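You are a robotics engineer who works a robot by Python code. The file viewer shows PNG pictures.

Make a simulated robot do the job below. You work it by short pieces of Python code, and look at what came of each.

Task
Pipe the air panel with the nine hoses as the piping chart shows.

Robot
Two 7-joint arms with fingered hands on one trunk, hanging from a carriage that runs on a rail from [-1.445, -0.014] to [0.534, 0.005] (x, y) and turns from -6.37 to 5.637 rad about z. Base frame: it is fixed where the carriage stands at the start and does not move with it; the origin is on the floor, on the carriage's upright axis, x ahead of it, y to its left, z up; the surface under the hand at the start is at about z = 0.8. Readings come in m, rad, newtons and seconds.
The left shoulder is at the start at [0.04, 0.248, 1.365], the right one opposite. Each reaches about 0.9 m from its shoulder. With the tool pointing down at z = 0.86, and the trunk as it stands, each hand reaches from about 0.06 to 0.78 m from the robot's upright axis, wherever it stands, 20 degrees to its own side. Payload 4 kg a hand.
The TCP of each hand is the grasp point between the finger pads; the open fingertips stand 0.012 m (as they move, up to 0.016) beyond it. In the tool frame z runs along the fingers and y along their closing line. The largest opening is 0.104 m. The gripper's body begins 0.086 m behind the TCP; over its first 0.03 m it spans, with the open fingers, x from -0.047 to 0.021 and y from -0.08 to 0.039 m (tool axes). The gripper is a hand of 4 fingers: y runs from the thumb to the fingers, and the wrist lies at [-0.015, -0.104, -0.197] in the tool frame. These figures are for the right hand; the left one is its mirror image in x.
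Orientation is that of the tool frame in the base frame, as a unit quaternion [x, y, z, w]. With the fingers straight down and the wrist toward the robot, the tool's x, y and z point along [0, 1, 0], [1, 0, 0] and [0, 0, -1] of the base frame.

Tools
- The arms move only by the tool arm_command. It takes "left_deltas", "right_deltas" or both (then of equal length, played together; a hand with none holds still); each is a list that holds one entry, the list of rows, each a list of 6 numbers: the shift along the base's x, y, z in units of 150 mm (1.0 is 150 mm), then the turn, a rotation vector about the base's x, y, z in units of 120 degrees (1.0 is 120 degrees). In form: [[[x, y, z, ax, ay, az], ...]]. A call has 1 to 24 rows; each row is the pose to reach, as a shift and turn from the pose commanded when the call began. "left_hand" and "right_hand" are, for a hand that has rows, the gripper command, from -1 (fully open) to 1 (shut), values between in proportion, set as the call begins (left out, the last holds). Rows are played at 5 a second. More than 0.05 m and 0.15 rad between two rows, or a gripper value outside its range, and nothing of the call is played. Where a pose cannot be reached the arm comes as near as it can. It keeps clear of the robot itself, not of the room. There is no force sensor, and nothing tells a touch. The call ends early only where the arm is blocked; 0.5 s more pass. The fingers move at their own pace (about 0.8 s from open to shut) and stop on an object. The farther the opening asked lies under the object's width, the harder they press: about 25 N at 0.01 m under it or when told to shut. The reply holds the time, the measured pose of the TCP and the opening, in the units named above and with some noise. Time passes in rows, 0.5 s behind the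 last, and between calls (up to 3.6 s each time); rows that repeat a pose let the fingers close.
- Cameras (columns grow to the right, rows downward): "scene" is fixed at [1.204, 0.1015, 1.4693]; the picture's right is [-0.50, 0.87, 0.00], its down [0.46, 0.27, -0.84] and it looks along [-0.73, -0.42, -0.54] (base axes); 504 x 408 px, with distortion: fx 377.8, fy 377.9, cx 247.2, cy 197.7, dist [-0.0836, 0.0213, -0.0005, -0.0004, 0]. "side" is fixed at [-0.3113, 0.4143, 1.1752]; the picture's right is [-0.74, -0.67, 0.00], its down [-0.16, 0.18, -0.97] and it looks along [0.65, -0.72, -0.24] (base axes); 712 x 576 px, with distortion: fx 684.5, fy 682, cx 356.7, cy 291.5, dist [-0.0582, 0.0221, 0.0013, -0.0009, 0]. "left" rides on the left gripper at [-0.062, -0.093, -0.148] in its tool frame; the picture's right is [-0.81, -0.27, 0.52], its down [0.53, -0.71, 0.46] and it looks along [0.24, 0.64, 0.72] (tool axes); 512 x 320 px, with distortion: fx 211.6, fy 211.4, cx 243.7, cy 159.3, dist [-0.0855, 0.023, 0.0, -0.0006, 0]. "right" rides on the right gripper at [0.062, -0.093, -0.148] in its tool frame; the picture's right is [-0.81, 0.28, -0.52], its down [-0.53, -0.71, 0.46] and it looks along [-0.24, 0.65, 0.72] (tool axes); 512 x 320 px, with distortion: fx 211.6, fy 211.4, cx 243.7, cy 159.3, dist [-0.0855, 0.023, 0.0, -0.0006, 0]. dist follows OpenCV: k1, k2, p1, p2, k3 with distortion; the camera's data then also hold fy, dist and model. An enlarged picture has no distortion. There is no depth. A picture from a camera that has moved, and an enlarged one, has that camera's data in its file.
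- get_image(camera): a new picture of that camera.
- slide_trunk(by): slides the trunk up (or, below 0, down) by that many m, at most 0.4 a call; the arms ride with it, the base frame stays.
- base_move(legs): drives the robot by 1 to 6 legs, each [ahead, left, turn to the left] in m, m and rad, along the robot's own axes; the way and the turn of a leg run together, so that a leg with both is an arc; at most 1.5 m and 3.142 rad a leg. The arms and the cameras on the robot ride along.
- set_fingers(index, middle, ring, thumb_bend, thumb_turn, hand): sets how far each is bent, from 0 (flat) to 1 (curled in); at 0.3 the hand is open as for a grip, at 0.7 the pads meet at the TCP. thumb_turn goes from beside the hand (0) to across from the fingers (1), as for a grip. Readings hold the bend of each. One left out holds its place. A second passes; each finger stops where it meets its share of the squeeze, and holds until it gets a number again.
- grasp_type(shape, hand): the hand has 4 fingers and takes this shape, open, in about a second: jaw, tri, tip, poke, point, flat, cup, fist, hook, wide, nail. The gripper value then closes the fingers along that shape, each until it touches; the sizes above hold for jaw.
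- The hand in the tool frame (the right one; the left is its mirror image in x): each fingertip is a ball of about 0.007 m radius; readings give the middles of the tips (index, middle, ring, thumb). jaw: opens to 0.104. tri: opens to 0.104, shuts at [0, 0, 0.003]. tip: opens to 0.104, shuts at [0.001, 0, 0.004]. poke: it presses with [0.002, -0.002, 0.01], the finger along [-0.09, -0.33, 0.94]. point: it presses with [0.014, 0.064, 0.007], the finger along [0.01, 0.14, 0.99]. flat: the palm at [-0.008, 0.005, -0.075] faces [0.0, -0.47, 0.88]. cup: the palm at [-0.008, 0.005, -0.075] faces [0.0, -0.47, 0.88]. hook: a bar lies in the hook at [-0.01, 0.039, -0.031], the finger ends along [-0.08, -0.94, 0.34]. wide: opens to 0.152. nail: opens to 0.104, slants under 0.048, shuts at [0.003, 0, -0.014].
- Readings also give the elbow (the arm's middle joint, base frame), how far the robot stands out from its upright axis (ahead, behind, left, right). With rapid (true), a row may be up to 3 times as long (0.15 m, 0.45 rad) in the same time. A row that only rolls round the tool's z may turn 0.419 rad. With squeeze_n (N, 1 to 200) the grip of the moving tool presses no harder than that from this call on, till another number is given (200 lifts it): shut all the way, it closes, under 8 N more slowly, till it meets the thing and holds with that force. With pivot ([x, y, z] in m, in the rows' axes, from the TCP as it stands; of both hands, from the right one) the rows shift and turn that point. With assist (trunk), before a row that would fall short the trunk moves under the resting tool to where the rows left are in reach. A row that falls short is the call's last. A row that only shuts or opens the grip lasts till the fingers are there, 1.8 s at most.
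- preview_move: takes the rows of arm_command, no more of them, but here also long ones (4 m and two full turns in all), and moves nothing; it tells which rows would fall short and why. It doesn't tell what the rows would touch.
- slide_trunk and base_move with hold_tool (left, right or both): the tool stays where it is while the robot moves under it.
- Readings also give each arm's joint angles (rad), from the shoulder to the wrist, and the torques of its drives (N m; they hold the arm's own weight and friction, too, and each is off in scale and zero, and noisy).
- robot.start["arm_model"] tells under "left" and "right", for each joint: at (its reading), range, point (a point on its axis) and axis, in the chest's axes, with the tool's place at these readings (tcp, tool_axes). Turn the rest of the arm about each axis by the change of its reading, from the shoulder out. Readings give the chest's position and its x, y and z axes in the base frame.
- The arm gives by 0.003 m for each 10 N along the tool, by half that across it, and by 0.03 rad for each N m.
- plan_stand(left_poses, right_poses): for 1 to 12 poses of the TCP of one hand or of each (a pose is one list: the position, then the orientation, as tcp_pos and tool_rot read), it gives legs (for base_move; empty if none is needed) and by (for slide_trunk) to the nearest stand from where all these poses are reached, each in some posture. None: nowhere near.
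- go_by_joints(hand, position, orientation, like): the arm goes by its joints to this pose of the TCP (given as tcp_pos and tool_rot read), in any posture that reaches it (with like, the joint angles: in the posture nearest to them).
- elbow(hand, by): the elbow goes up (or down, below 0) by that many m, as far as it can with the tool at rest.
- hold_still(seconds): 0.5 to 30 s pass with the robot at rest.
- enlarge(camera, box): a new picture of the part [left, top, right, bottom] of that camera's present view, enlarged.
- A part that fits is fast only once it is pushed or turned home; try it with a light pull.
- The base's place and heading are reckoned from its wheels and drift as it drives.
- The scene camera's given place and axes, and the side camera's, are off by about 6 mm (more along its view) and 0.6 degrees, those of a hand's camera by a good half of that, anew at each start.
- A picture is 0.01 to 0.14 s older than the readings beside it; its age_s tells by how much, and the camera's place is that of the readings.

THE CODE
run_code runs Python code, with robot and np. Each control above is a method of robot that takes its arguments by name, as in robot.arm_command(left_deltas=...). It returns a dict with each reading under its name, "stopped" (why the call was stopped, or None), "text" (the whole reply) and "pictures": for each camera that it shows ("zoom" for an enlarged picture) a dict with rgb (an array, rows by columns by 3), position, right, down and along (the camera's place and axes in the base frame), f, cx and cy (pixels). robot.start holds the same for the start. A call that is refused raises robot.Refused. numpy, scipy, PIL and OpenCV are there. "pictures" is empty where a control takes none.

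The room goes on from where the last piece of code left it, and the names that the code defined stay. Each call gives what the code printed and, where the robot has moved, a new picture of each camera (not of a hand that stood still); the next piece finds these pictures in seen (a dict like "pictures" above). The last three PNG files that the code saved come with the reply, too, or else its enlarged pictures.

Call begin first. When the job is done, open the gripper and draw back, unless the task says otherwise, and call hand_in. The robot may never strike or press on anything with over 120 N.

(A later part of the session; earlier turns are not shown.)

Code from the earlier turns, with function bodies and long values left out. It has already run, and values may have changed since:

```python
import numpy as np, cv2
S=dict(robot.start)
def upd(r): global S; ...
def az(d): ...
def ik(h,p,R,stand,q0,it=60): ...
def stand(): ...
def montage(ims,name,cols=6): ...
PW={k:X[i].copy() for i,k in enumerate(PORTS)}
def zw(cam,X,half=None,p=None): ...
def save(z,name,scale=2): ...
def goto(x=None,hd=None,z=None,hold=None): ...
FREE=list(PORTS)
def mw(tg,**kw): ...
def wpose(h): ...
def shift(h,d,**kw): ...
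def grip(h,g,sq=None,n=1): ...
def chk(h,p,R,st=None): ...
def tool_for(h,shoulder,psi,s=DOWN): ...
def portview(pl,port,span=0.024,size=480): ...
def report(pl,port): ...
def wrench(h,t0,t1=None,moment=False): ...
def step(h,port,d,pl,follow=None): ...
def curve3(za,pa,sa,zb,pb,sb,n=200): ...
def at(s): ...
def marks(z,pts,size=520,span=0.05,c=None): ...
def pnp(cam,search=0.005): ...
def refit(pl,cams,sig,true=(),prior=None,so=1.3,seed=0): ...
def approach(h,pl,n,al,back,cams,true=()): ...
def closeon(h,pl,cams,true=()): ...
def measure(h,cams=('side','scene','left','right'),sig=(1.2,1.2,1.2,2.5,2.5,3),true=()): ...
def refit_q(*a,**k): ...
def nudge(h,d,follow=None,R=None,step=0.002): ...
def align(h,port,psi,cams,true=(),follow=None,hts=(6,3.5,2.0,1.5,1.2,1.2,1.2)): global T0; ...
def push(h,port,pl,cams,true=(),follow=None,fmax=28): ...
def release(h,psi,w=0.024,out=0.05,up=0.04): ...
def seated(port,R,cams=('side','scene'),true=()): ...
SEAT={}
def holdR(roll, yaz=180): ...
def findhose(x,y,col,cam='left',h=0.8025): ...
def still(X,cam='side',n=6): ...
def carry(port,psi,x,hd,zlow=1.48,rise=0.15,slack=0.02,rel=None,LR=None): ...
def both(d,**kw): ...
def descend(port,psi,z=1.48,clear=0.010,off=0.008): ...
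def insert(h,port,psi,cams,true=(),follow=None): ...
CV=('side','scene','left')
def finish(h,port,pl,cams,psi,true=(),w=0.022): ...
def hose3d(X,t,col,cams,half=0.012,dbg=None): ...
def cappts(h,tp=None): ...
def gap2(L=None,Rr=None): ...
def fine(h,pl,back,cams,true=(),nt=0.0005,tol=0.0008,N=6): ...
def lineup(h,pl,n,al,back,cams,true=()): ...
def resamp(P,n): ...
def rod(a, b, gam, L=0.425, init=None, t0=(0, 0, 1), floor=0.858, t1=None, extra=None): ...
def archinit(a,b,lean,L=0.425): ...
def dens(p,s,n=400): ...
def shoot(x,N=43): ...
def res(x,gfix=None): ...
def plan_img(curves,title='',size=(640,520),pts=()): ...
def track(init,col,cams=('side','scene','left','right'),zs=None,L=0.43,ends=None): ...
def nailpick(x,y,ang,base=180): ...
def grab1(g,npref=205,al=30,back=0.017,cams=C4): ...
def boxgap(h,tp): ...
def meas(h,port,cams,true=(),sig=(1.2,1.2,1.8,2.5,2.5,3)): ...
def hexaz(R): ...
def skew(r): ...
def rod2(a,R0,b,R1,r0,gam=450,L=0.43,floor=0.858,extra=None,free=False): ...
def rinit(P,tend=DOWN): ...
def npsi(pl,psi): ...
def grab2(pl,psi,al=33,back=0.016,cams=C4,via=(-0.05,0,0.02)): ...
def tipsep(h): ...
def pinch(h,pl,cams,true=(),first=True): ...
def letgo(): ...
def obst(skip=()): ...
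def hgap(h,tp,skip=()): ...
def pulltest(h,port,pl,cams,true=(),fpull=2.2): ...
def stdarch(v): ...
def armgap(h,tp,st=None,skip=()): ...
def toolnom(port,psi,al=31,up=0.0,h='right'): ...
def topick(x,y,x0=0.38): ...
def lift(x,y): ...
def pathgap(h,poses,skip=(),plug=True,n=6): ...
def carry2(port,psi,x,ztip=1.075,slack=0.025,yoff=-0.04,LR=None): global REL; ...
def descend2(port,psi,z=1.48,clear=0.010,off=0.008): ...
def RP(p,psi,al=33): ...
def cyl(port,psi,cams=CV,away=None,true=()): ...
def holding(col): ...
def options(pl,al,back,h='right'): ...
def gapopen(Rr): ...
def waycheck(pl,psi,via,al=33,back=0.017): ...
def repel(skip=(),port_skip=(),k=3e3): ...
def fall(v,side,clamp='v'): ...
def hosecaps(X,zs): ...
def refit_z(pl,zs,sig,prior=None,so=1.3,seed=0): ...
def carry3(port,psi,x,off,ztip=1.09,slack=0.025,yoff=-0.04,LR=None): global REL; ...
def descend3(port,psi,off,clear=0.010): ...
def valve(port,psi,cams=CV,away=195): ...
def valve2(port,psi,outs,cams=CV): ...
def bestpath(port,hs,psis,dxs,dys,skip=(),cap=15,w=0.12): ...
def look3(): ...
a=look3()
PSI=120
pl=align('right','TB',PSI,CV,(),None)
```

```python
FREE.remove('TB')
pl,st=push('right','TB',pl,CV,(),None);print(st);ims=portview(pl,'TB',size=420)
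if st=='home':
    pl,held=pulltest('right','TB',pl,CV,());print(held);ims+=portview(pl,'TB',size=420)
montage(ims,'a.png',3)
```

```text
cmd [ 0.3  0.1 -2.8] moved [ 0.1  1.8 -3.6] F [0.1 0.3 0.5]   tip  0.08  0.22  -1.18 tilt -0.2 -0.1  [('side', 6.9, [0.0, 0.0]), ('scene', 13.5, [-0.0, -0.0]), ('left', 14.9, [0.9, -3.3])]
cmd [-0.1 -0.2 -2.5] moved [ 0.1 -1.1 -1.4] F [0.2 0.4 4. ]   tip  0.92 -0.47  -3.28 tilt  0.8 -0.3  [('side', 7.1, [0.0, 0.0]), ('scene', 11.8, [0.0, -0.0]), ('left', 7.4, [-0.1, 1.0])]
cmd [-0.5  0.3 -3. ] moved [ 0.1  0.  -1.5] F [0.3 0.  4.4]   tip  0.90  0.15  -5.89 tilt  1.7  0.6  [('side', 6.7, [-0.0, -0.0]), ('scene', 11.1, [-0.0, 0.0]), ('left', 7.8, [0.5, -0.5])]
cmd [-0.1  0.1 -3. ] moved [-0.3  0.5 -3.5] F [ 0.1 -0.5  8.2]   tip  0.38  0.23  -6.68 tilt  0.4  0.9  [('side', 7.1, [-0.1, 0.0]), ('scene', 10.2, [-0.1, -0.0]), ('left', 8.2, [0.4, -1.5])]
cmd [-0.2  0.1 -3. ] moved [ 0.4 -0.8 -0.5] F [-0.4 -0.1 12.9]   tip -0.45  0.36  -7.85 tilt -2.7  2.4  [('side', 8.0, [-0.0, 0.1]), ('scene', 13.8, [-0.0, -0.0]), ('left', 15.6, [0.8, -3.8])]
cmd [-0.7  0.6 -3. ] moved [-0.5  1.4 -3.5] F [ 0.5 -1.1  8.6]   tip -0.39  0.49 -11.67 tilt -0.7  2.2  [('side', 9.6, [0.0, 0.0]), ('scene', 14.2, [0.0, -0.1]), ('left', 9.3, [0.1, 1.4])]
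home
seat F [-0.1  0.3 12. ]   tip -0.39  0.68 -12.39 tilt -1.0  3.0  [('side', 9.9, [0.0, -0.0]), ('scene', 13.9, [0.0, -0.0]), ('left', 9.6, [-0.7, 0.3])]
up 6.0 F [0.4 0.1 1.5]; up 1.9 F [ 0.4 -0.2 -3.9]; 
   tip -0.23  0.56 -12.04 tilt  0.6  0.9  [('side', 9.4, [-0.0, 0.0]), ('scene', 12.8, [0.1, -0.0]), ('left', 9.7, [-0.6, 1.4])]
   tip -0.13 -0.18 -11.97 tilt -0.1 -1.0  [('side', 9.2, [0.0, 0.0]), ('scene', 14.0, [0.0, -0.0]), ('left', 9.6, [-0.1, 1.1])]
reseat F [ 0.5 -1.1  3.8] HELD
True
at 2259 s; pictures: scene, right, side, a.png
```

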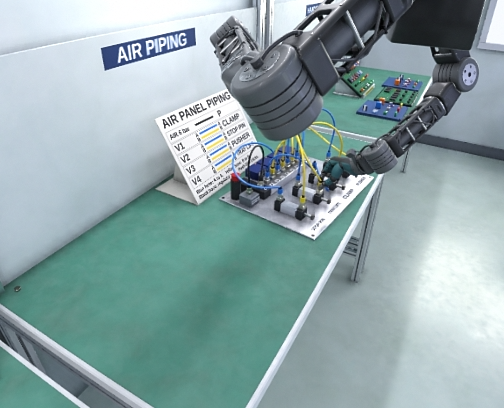

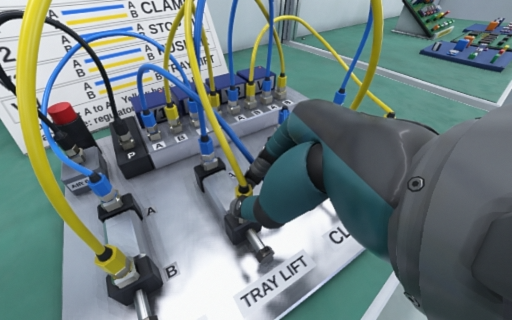

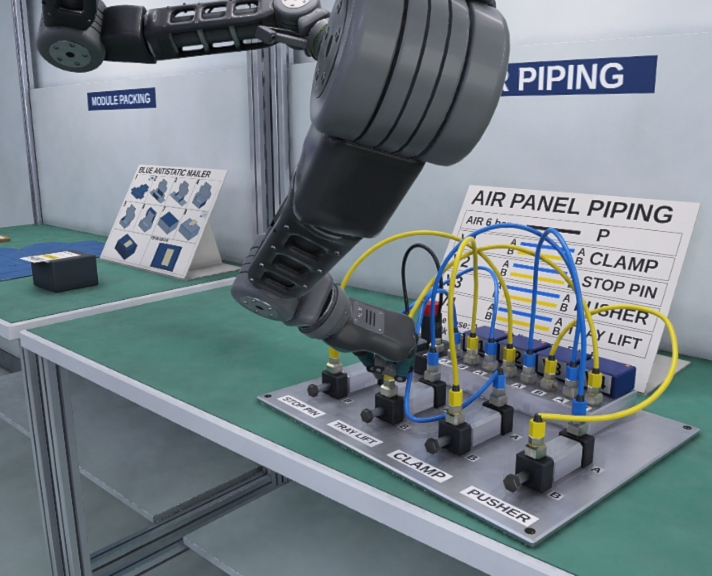

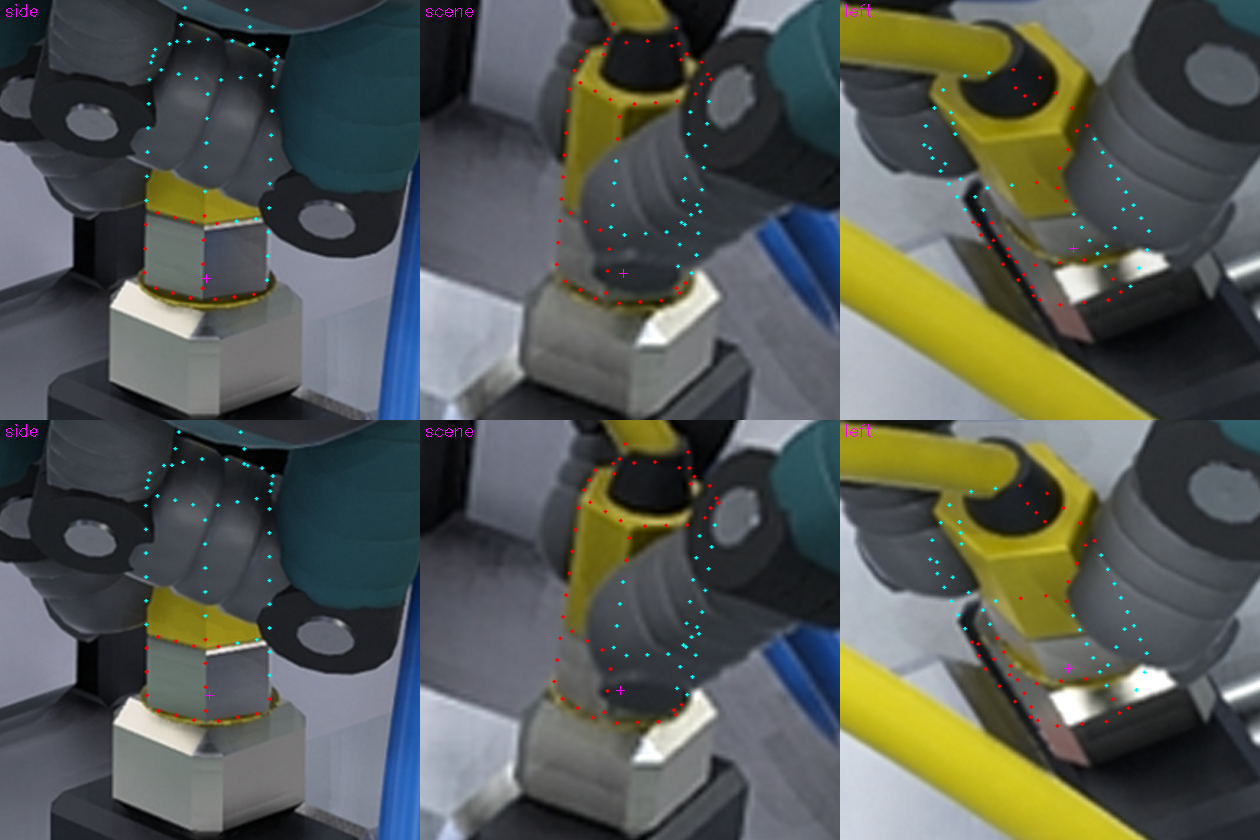

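```python
pl=finish('right','TB',pl,('side','scene'),PSI)
shift('right',az(95)*0.022+[0,0,0.012],step=0.006,quiet=True)
shift('right',az(60)*0.02+[0,0,0.03],step=0.008,quiet=True)
q=seated('TB',pl[1],('side','scene'));c=np.array([0.18,-0.22,0.92])
montage([cv2.resize(i,(480,480)) for i in q[2][:2]]+[cv2.resize(zw(k,c,half=h)['rgb'],(600,480)) for k,h in(('side',80),('left',90))],'a.png',2)
```

```text
final F [-0.2 -0.1 10.4]   tip  0.04  0.01 -11.68 tilt  1.2 -0.3  [('side', 9.5, [-0.0, 0.1]), ('scene', 12.7, [0.0, -0.0])]
right open 0.0249 [[-0.0007, 0.0175, 0.0036], [0.0007, -0.0191, 0.0024]] dev [ 0.   0.2 -0.4]
TB gap -0.72 plug [ 0.1998 -0.2176  0.8547] axis [-0.0101 -0.0094 -0.9999] [('side', 18.8, [0.0, -0.0]), ('scene', 22.5, [0.0, 0.0])]
at 2266 s; pictures: scene, right, side, a.png
```

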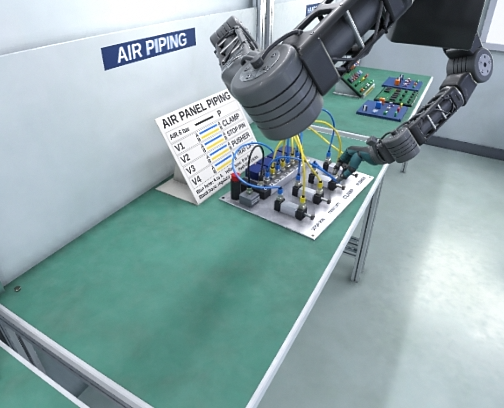

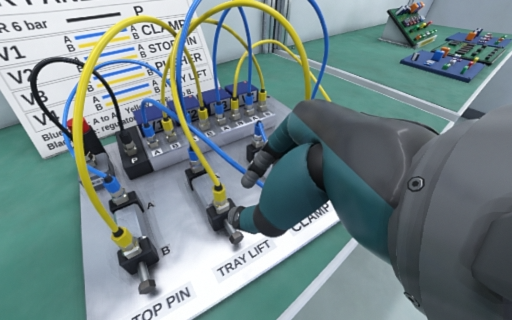

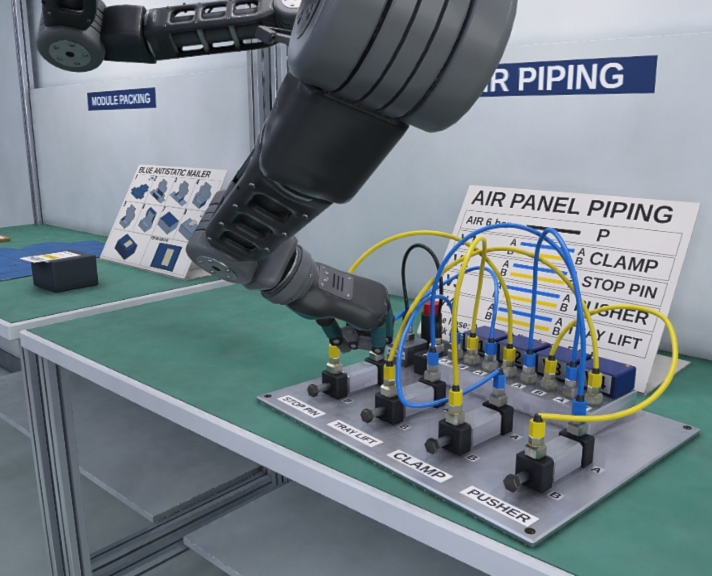

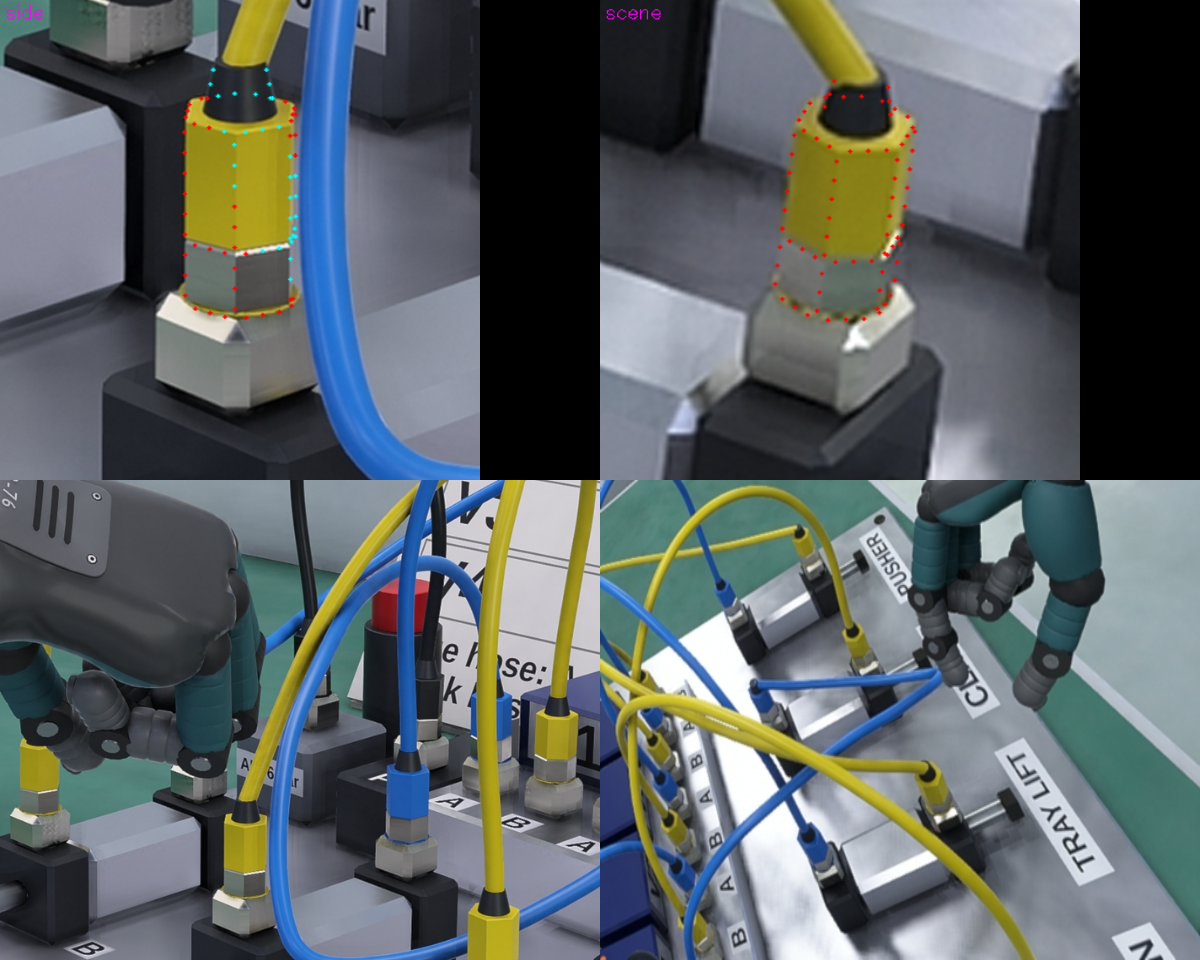

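```python
shift('right',[0.0,0.01,0.08],step=0.015,quiet=True)
goto(z=1.62)
mw({'right':RP((0.08,-0.20,1.22),160)},step=0.02,rstep=0.08,quiet=True)
upd(robot.hold_still(seconds=20))
print(list(PW.keys()),FREE,list(SEAT.keys()))
tiles=[]
for k in PW:
    try:
        q=seated(k,SEAT[k],('side','scene'))
        row=[cv2.resize(i,(210,210),interpolation=cv2.INTER_AREA) for i in q[2][:2]]
        im=np.concatenate(row,1).copy();cv2.putText(im,k,(170,200),0,0.8,(255,255,255),2);tiles.append(im)
    except Exception as e: print(k,repr(e))
rows=[np.concatenate((tiles[i:i+4]+[np.zeros_like(tiles[0])]*4)[:4],1) for i in range(0,len(tiles),4)]
from PIL import Image
Image.fromarray(np.concatenate(rows,0)).save('a.png')
```

```text
stand [  0.2503 -85.0437   1.6193] [0.2554, 0.0038, -1.484]
!! SHORT/STOPPED None [('right hand out of reach, approached as far as the arm can', 'row 8 (row 8: joint 4 at its end (1 is at the shoulder); short by 0.017 m and 0.052 rad)')]
right missing [-25.1 -10.2  21.2] [-0.846, 1.045, -0.766, 2.512, -1.014, -1.08, 2.342]
['AIR', 'P', '1A', '1B', '2A', '2B', '3A', '3B', '4A', '4B', 'SA', 'SB', 'TA', 'TB', 'CA', 'CB', 'PA', 'PB'] [] ['AIR', 'P', '1A', 'CA', '1B', 'CB', '2A', 'SA', '2B', 'SB', '3A', 'PA', '3B', 'PB', '4A', 'TA', '4B', 'TB']
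AIR gap 0.83 plug [ 0.3205 -0.4087  0.8579] axis [-0.0035 -0.0156 -0.9999] [('side', 10.0, [-0.0, 0.0]), ('scene', 16.0, [-0.1, -0.0])]
P gap 0.35 plug [ 0.2582 -0.401   0.8535] axis [ 0.0272 -0.0084 -0.9996] [('side', 17.4, [0.0, 0.0]), ('scene', 22.8, [-0.0, 0.0])]
1A gap -0.03 plug [ 0.2217 -0.3963  0.8532] axis [-0.0078 -0.0306 -0.9995] [('side', 12.8, [0.0, -0.1]), ('scene', 29.0, [0.1, 0.1])]
1B gap -0.03 plug [ 0.19   -0.3929  0.8533] axis [-0.0009 -0.0051 -1.    ] [('side', 29.1, [0.1, -0.0]), ('scene', 31.3, [0.0, 0.1])]
2A gap 0.23 plug [ 0.157  -0.3887  0.8536] axis [-0.0177  0.0333 -0.9993] [('side', 29.2, [-0.0, 0.1]), ('scene', 27.2, [-0.1, -0.1])]
2B gap -0.25 plug [ 0.1253 -0.3848  0.8532] axis [-0.0151  0.0237 -0.9996] [('side', 31.1, [0.0, -0.0]), ('scene', 29.5, [0.0, 0.0])]
3A gap -0.05 plug [ 0.0928 -0.3811  0.8533] axis [-0.0074  0.0128 -0.9999] [('side', 27.2, [0.0, -0.1]), ('scene', 22.0, [-0.0, 0.1])]
3B gap 0.12 plug [ 0.0606 -0.377   0.8536] axis [ 0.0239  0.0228 -0.9995] [('side', 29.3, [-0.0, 0.1]), ('scene', 18.8, [-0.0, -0.1])]
4A gap -0.05 plug [ 0.0281 -0.3735  0.8534] axis [ 0.0073 -0.0018 -1.    ] [('side', 19.9, [0.0, -0.0]), ('scene', 18.2, [-0.0, 0.0])]
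4B gap -0.06 plug [-0.0039 -0.3688  0.8535] axis [-0.0171  0.0392 -0.9991] [('side', 29.6, [-0.0, -0.0]), ('scene', 5.5, [0.0, -0.0])]
SA gap -0.13 plug [ 0.2999 -0.3105  0.855 ] axis [-0.0019 -0.0179 -0.9998] [('side', 25.6, [0.0, -0.0]), ('scene', 24.9, [0.0, 0.0])]
SB gap -0.28 plug [ 0.3095 -0.231   0.8549] axis [-0.     -0.0014 -1.    ] [('side', 27.3, [0.0, -0.1]), ('scene', 25.9, [0.0, 0.1])]
TA gap 0.17 plug [ 0.1905 -0.2971  0.8555] axis [-0.0067 -0.0038 -1.    ] [('side', 23.4, [0.0, -0.0]), ('scene', 26.1, [0.0, -0.0])]
TB gap 0.09 plug [ 0.1996 -0.2173  0.8555] axis [-0.0016  0.0098 -1.    ] [('side', 18.6, [0.0, 0.0]), ('scene', 23.8, [0.0, -0.0])]
CA gap 0.19 plug [ 0.0812 -0.2836  0.8556] axis [ 0.0023 -0.0025 -1.    ] [('side', 22.9, [-0.0, 0.0]), ('scene', 11.5, [-0.0, -0.0])]
CB gap 0.14 plug [ 0.0911 -0.2043  0.8556] axis [-0.0004 -0.0195 -0.9998] [('side', 28.6, [-0.0, 0.0]), ('scene', 22.9, [0.0, 0.0])]
PA gap -0.28 plug [-0.0283 -0.27    0.8553] axis [-0.0108  0.0002 -0.9999] [('side', 13.6, [-0.0, -0.0]), ('scene', 27.8, [0.0, 0.0])]
PB gap -0.46 plug [-0.0185 -0.191   0.8553] axis [-0.01    0.0038 -0.9999] [('side', 28.0, [-0.0, 0.0]), ('scene', 27.4, [-0.0, -0.1])]
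at 2291 s; pictures: scene, right, left, side, a.png
```

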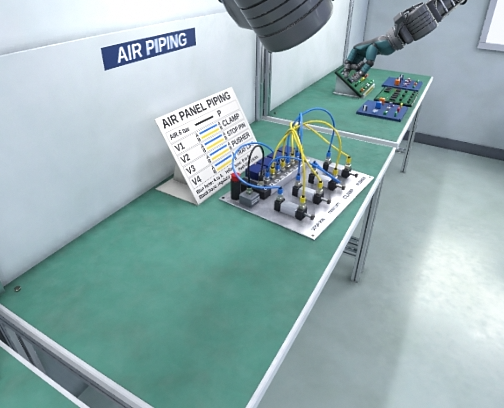

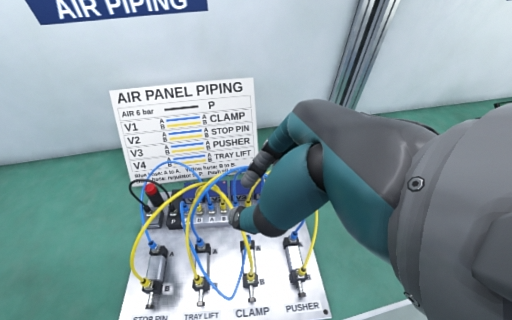

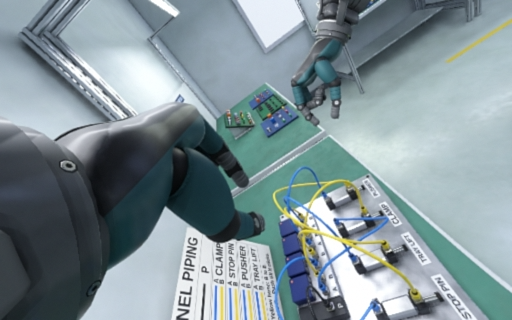

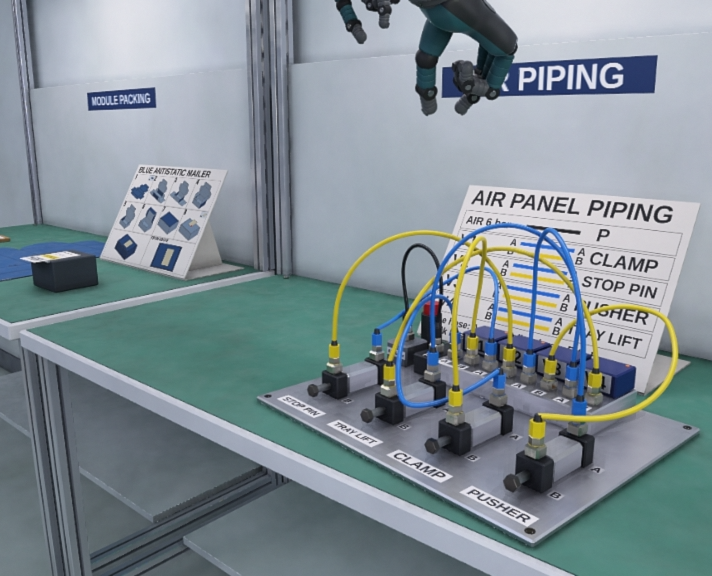

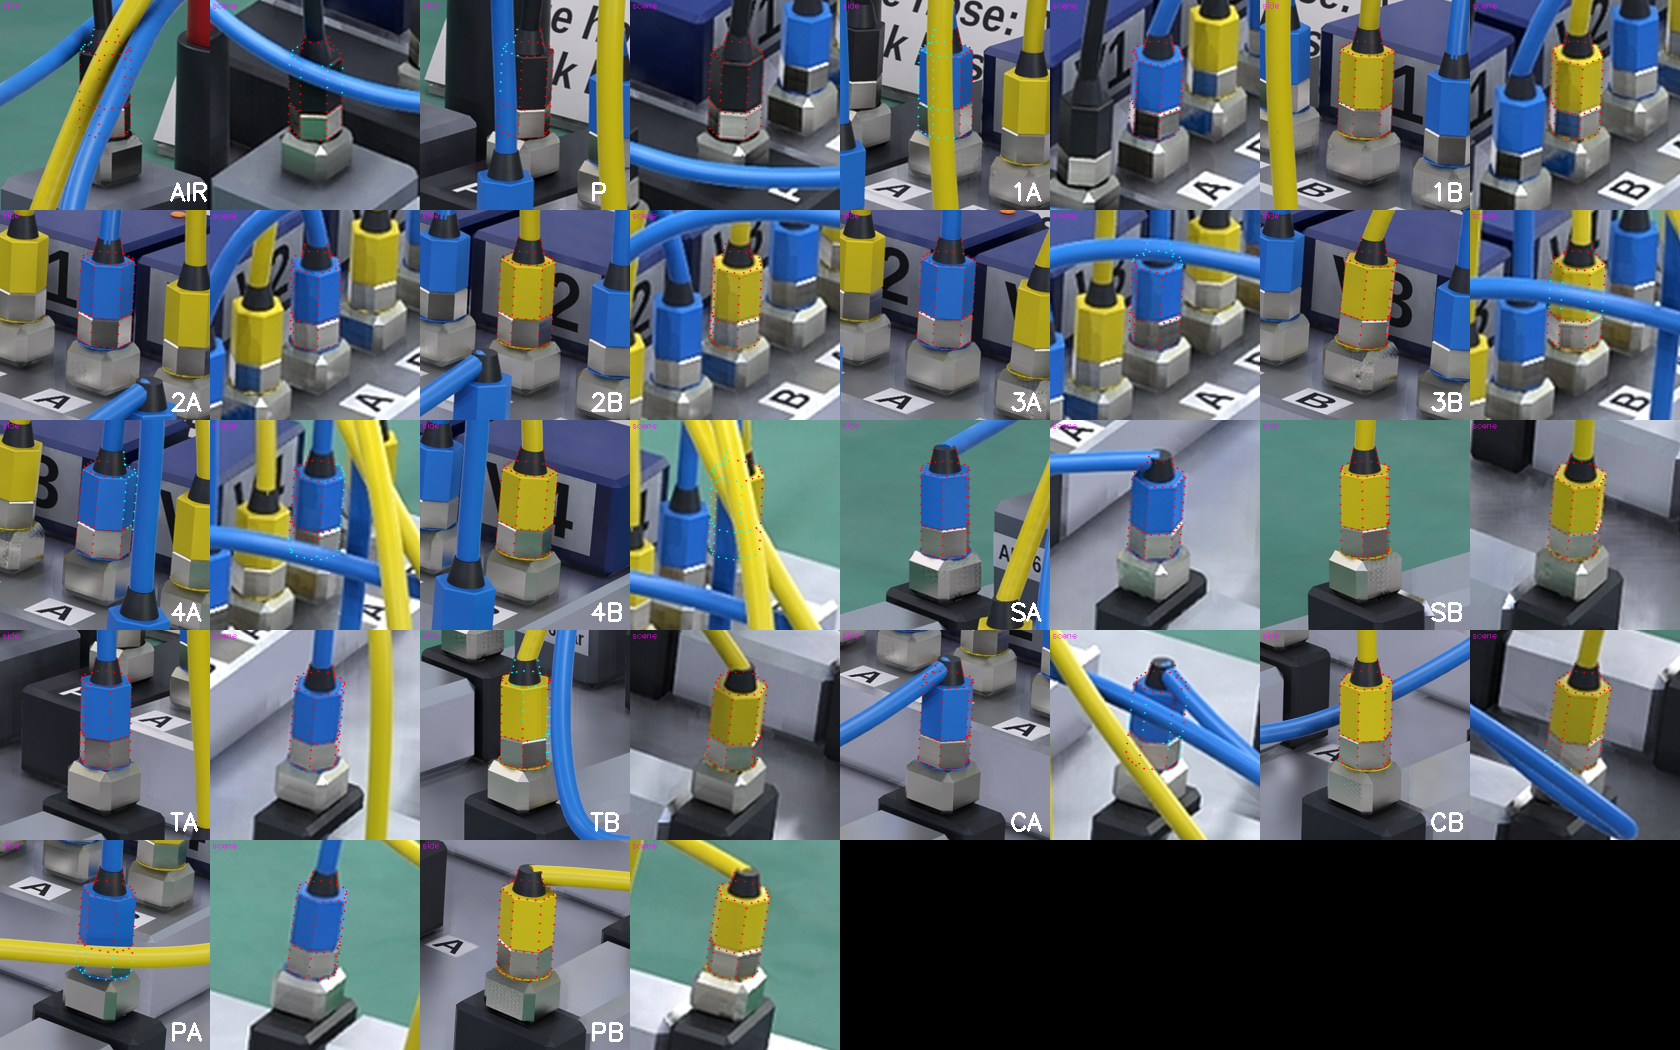

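```python
print(wpose('left')[0],stand())
p=np.array([0.40,-0.41,0.985]);R=holdR(20,180)
W=[wpose('left'),(np.array([0.43,-0.40,1.20]),R),(p+[0.03,0,0],R)]
print(pathgap('left',W,plug=False),armgap('left',W[-1]))
def camat(tp):
    return tp[0]+tp[1].apply([-0.062,-0.093,-0.148])
print(camat(W[-1]))
z=zw('right',np.array([0.19,-0.63,0.95]),half=95);save(z['rgb'],'b.png',2)
```

```text
[ 0.3286 -0.331   1.3084] (0.2503, np.float64(-85.04366022580581), 1.6193)
(76, 'hoseP', 'part', 0, 'leg', 1) ('err 0.000 margin 0.73 forearm 267 hoseP', [0.3, 0.3, -0.5, 0.9, 1.6, -1.2, -2.0])
[ 0.568  -0.348   1.0923]
at 2291 s; pictures: b.png
```

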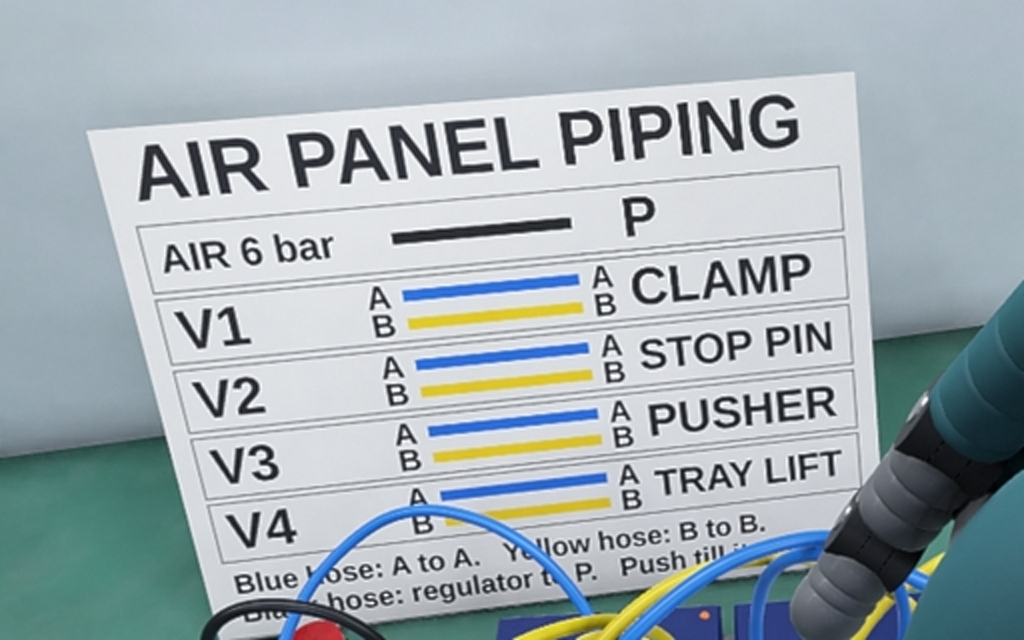

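```python
R=holdR(40,180);T=(np.array([0.47,-0.465,0.93]),R)
W=[wpose('left'),(np.array([0.48,-0.42,1.18]),holdR(25,180)),(np.array([0.48,-0.45,1.02]),holdR(35,180)),T]
print(pathgap('left',W,plug=False),[armgap('left',w) for w in W[1:]],camat(T))
ok=all(ik('left',w[0],w[1],stand(),S['left_joint angles'])[1]<0.002 for w in W[1:])
if ok:
    for w in W[1:]:
        if not mw({'left':w},step=0.025,rstep=0.08,quiet=True): break
    ims=[]
    for k in('AIR','P','SA'):
        z=zw('left',PW[k]+[0,0,0.008]);ims.append(cv2.resize(z['rgb'],(768,480),interpolation=cv2.INTER_CUBIC))
    z=zw('scene',PW['AIR']+[0,0,0.008]);h,w_=z['rgb'].shape[:2];ims.append(cv2.resize(z['rgb'][h//2-60:h//2+60,w_//2-96:w_//2+96],(768,480),interpolation=cv2.INTER_CUBIC))
    montage(ims,'a.png',2)
    q=seated('AIR',SEAT['AIR'],('scene','left'))
```

```text
(122, 'hose2A', 'part', 0, 'leg', 2) [('err 0.000 margin 0.66 forearm 427 hoseP', [0.3, 0.7, -0.4, 1.5, 1.8, -1.4, -1.6]), ('err 0.017 margin 0.00 forearm 338 hoseP', [0.7, 0.2, -0.3, 0.0, 1.6, -1.6, -2.4]), ('err 0.107 margin 0.00 forearm 299 hoseP', [0.7, 0.2, -0.5, 0.0, 1.9, -1.6, -2.5])] [ 0.6364 -0.403   0.9836]
at 2291 s; pictures: none, as the robot has not moved
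```

```python
w1=RP((0.08,-0.33,1.19),180);w2=RP((-0.16,-0.45,1.26),215)
for w in(w1,w2): chk('right',*w)
print(pathgap('right',[wpose('right'),w1,w2],plug=False))
ok=all(mw({'right':w},step=0.025,rstep=0.08,quiet=True) for w in(w1,w2))
if ok:
    mw({'left':(np.array([0.40,-0.42,1.30]),holdR(25,180))},step=0.025,quiet=True)
    goto(0.34,z=1.47)
    W=[wpose('left'),(np.array([0.48,-0.45,1.02]),holdR(35,180)),T]
    print(pathgap('left',W,plug=False),[armgap('left',w) for w in W[1:]],hgap('right',wpose('right')))
    ok=all(ik('left',w[0],w[1],stand(),S['left_joint angles'])[1]<0.002 for w in W[1:])
if ok:
    for w in W[1:]:
        if not mw({'left':w},step=0.025,rstep=0.08,quiet=True): break
    ims=[]
    for k in('AIR','P','SA'):
        z=zw('left',PW[k]+[0,0,0.008]);ims.append(cv2.resize(z['rgb'],(768,480),interpolation=cv2.INTER_CUBIC))
    z=zw('scene',PW['AIR']+[0,0,0.008]);h,w_=z['rgb'].shape[:2];ims.append(cv2.resize(z['rgb'][h//2-60:h//2+60,w_//2-96:w_//2+96],(768,480),interpolation=cv2.INTER_CUBIC))
    montage(ims,'a.png',2)
    q=seated('AIR',SEAT['AIR'],('scene','left'))
```

```text
right [-0.37  1.34 -0.62  2.34 -0.22 -0.49  1.96] err 0.0 margin 0.18 elbow [-0.31 -0.08  1.53]
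right [ 0.59  1.51 -1.1   1.51 -0.6   0.95  2.24] err 0.0 margin 0.76 elbow [-0.31 -0.12  1.59]
(125, 'hose4A', 'part', 0, 'leg', 0)
Traceback (most recent call last):
  File "code24", line 48, in mw
    def mw(tg,**kw): return move({h:toB(*t) for h,t in tg.items()},**kw)
                            ~~~~^^^^^^^^^^^^^^^^^^^^^^^^^^^^^^^^^^^^^^^^
  File "code30", line 6, in move
    return _move(tg,step,rstep,grip,hold,**kw)
  File "code6", line 37, in move
    return play({h:interp(CMD[h],t,n=n)+[t]*hold for h,t in tg.items()},grip,**kw)
  File "code18", line 32, in play
    a[h+'_deltas']=[rows(CMD[h],ps[i:i+24])]
                    ~~~~^^^^^^^^^^^^^^^^^^^
TypeError: 'list' object is not callable
at 2291 s; pictures: none, as the robot has not moved
```

```python
def rows(c,ps): return [[float(x) for x in np.r_[(p-c[0])/0.15,(R*c[1].inv()).as_rotvec()/np.radians(120)]] for p,R in ps]
ok=all(mw({'right':w},step=0.025,rstep=0.08,quiet=True) for w in(w1,w2))
if ok:
    mw({'left':(np.array([0.40,-0.42,1.30]),holdR(25,180))},step=0.025,quiet=True)
    goto(0.34,z=1.47)
    W=[wpose('left'),(np.array([0.48,-0.45,1.02]),holdR(35,180)),T]
    print(pathgap('left',W,plug=False),[armgap('left',w) for w in W[1:]],hgap('right',wpose('right')))
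    ok=all(ik('left',w[0],w[1],stand(),S['left_joint angles'])[1]<0.002 for w in W[1:])
if ok:
    for w in W[1:]:
        if not mw({'left':w},step=0.025,rstep=0.08,quiet=True): break
    ims=[]
    for k in('AIR','P','SA'):
        z=zw('left',PW[k]+[0,0,0.008]);ims.append(cv2.resize(z['rgb'],(768,480),interpolation=cv2.INTER_CUBIC))
    z=zw('scene',PW['AIR']+[0,0,0.008]);h_,w_=z['rgb'].shape[:2];ims.append(cv2.resize(z['rgb'][h_//2-60:h_//2+60,w_//2-96:w_//2+96],(768,480),interpolation=cv2.INTER_CUBIC))
    montage(ims,'a.png',2)
    q=seated('AIR',SEAT['AIR'],('scene','left'))
```

```text
stand [  0.3429 -85.0437   1.4695] [0.3431, 0.0038, -1.481]
(122, 'hose2A', 'part', 0, 'leg', 1) [('err 0.000 margin 0.65 forearm 339 hoseP', [0.3, 0.4, -0.5, 1.3, 1.8, -1.4, -1.6]), ('err 0.000 margin 0.54 forearm 307 hoseP', [0.5, 0.2, -0.4, 0.7, 1.8, -1.5, -2.0])] {'hose3B': (151, 3), 'hose4A': (161, 0), 'hose3A': (163, 3)}
AIR gap 1.04 plug [ 0.3205 -0.4087  0.8581] axis [ 0.0027 -0.0024 -1.    ] [('scene', 16.5, [-0.0, 0.0]), ('left', 18.0, [0.5, -1.4])]
at 2304 s; pictures: scene, right, left, side, a.png
```

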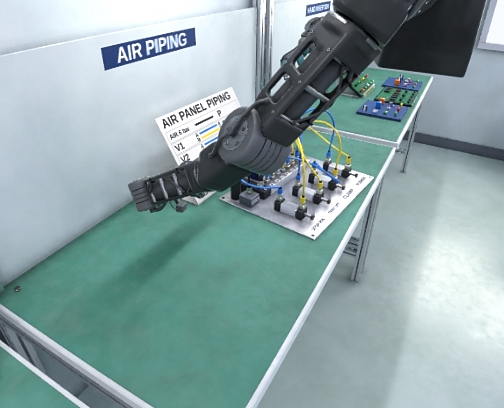

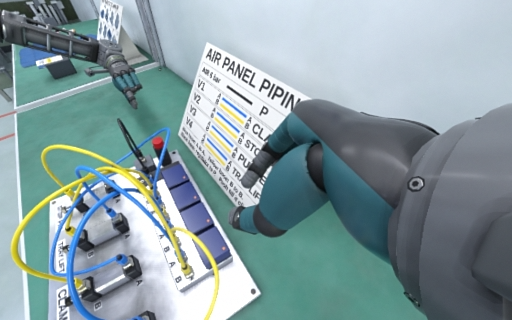

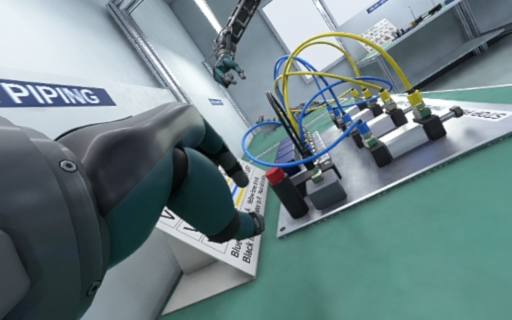

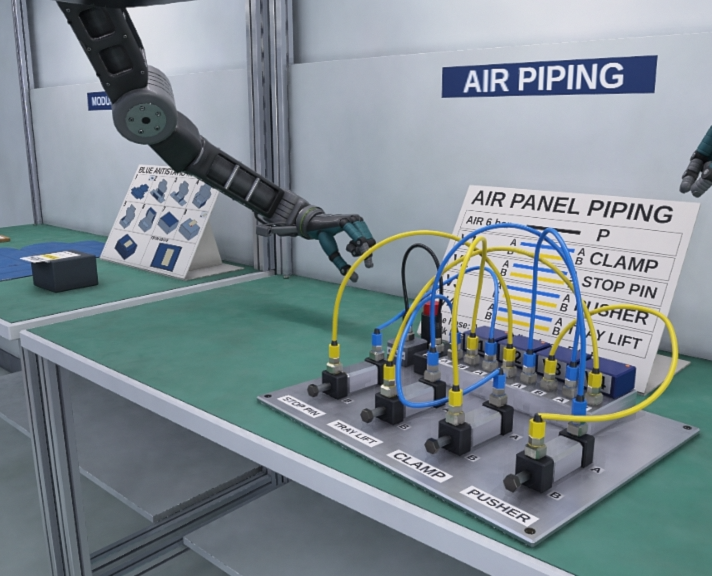

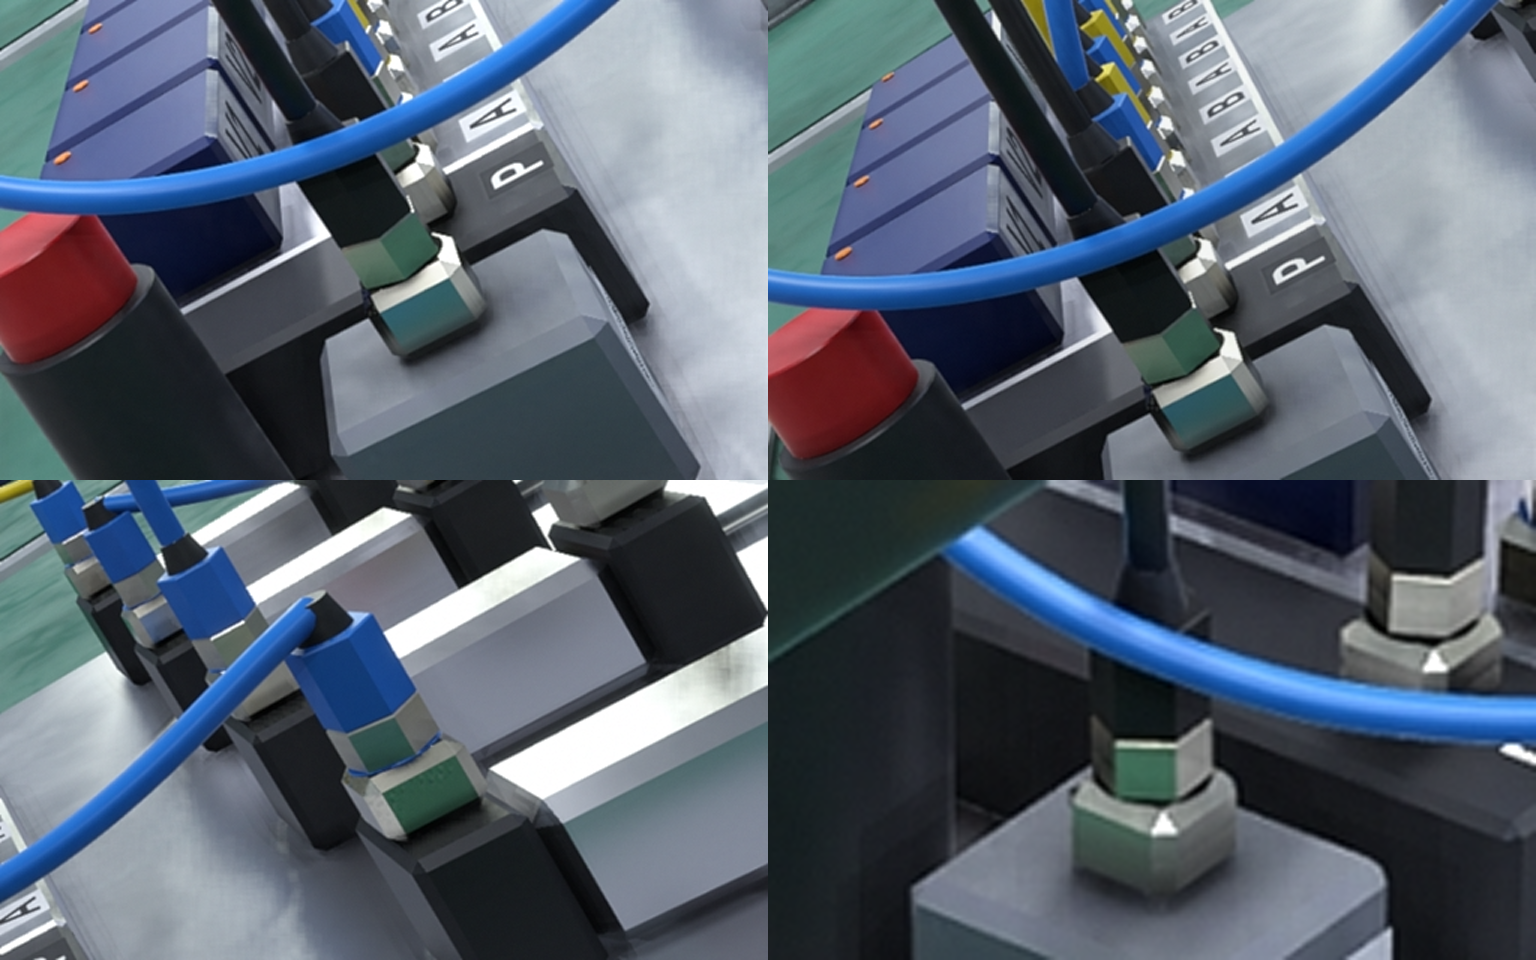

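```python
mw({'left':(np.array([0.52,-0.43,1.03]),holdR(30,180))},step=0.025,rstep=0.08,quiet=True)
mw({'left':(np.array([0.60,-0.36,1.15]),holdR(20,180))},step=0.025,rstep=0.08,quiet=True)
goto(z=1.62)
for hnd in('left','right'):
    upd(robot.grasp_type(shape='jaw',hand=hnd));grip(hnd,-1.0,200,n=3)
upd(robot.hold_still(seconds=10))
print(wpose('left')[0],wpose('right')[0],hgap('left',wpose('left')),hgap('right',wpose('right')))
for k in PW:
    q=seated(k,SEAT[k],('side','scene')) if k in('3B','PB','4B','TB','4A','TA','1A','CA') else None
c=np.array([0.14,-0.30,0.92])
montage([cv2.resize(zw('side',c,half=225)['rgb'],(890,720)),cv2.resize(zw('scene',c,half=85)['rgb'],(890,720))],'a.png',2)
```

```text
stand [  0.3416 -85.0437   1.6175] [0.3431, 0.0038, -1.481]
left open 0.103 [[-0.006, 0.0553, 0.0031], [-0.0001, -0.0599, 0.0023]] dev [0. 0. 0.]
right open 0.099 [[0.0062, 0.059, 0.0026], [-0.0002, -0.0595, 0.0025]] dev [0. 0. 0.]
[ 0.5997 -0.3577  1.3   ] [-0.0711 -0.4492  1.2581] {'hoseP': (395, 6), 'hose2B': (408, 0), 'hose2A': (461, 9)} {'hose3A': (247, 3), 'hose4A': (267, 0), 'hose3B': (295, 3)}
1A gap -0.02 plug [ 0.2217 -0.3962  0.8532] axis [-0.0105 -0.0267 -0.9996] [('side', 12.7, [0.0, -0.1]), ('scene', 28.9, [0.0, 0.1])]
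3B gap 0.12 plug [ 0.0605 -0.377   0.8536] axis [ 0.0241  0.0257 -0.9994] [('side', 29.7, [-0.0, 0.1]), ('scene', 18.5, [-0.0, -0.1])]
4A gap -0.05 plug [ 0.0281 -0.3735  0.8534] axis [ 0.0076 -0.0016 -1.    ] [('side', 19.7, [0.0, -0.0]), ('scene', 18.3, [-0.0, 0.0])]
4B gap -0.01 plug [-0.0038 -0.3687  0.8536] axis [-0.0158  0.0421 -0.999 ] [('side', 30.1, [-0.0, 0.0]), ('scene', 5.6, [0.0, -0.0])]
TA gap -0.59 plug [ 0.1906 -0.2971  0.8547] axis [-0.0045 -0.006  -1.    ] [('side', 23.1, [0.0, -0.0]), ('scene', 27.4, [-0.0, 0.0])]
TB gap -0.69 plug [ 0.1996 -0.2174  0.8547] axis [-0.0206  0.0019 -0.9998] [('side', 18.8, [0.0, -0.0]), ('scene', 24.4, [0.0, 0.0])]
CA gap 0.19 plug [ 0.0812 -0.2837  0.8556] axis [ 0.0021 -0.0031 -1.    ] [('side', 23.2, [-0.0, 0.0]), ('scene', 11.5, [0.0, -0.0])]
PB gap -0.53 plug [-0.0184 -0.1909  0.8552] axis [-0.0115  0.003  -0.9999] [('side', 28.4, [0.0, 0.0]), ('scene', 27.6, [-0.0, 0.1])]
at 2323 s; pictures: scene, right, left, side, a.png
```

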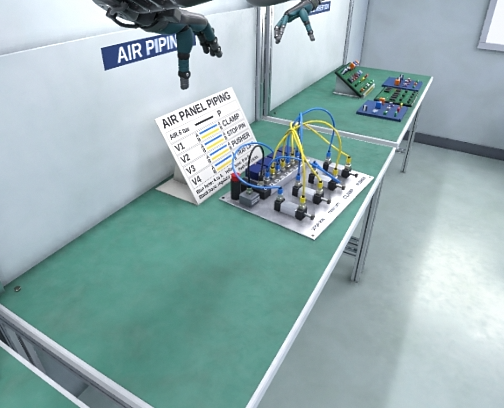

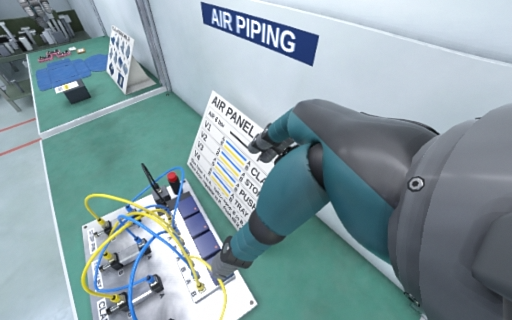

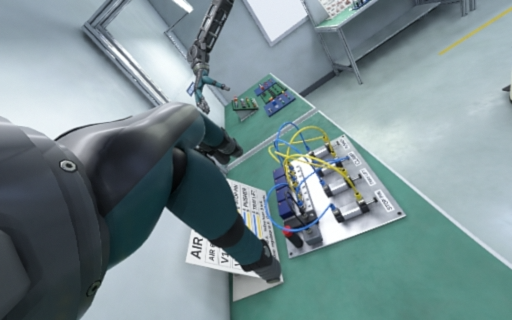

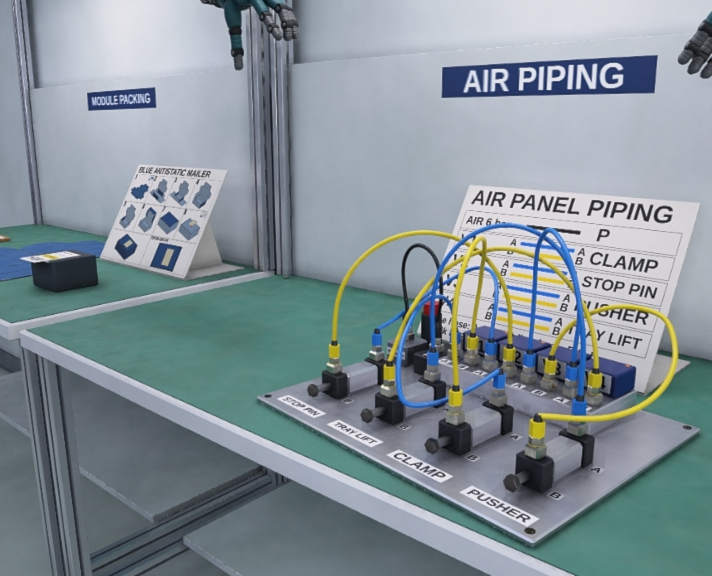

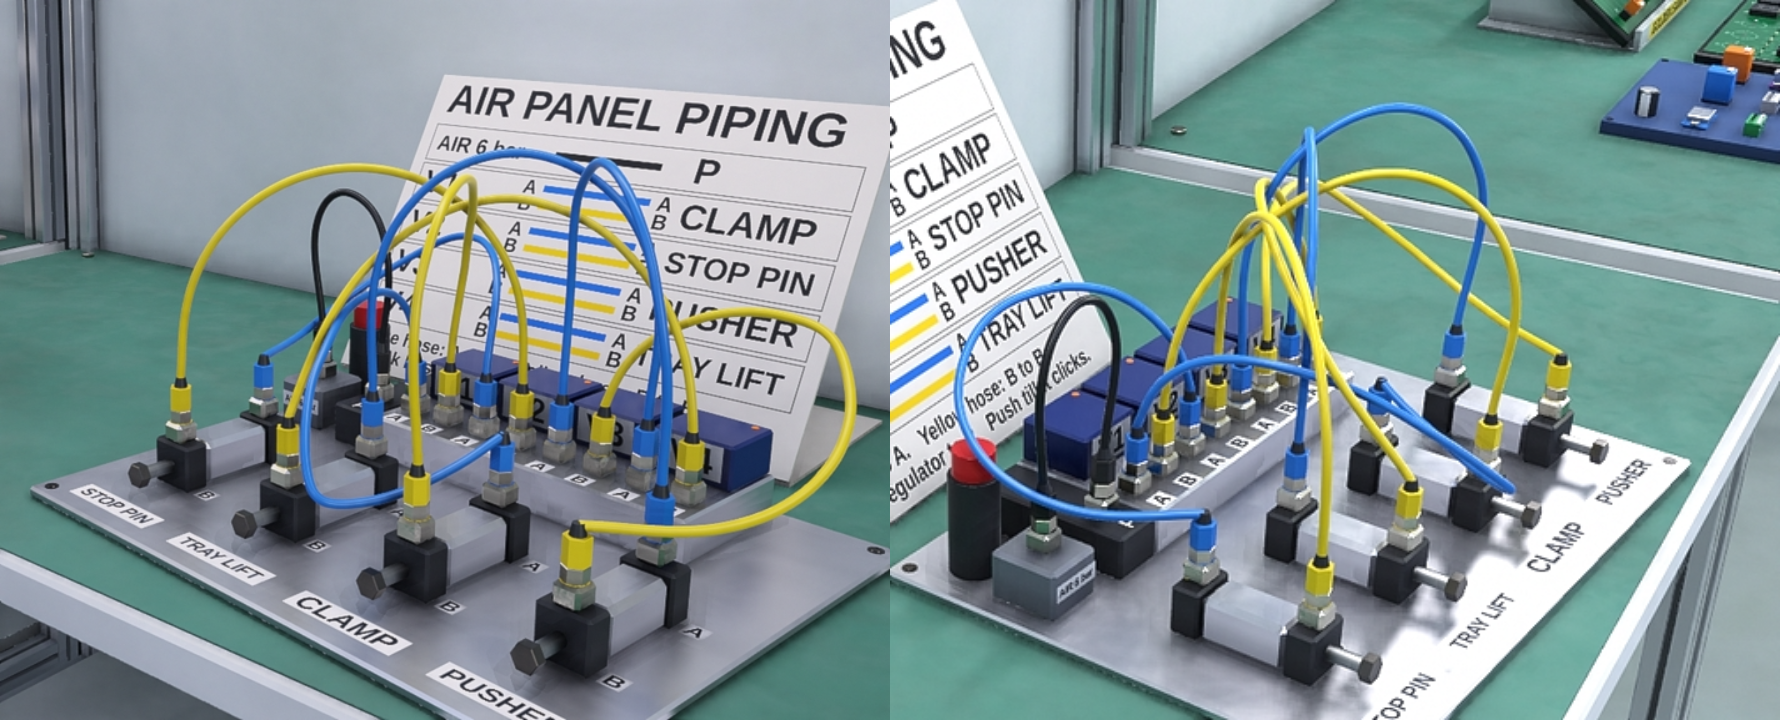

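Request:
hand_in()

```text
Handed in.
```

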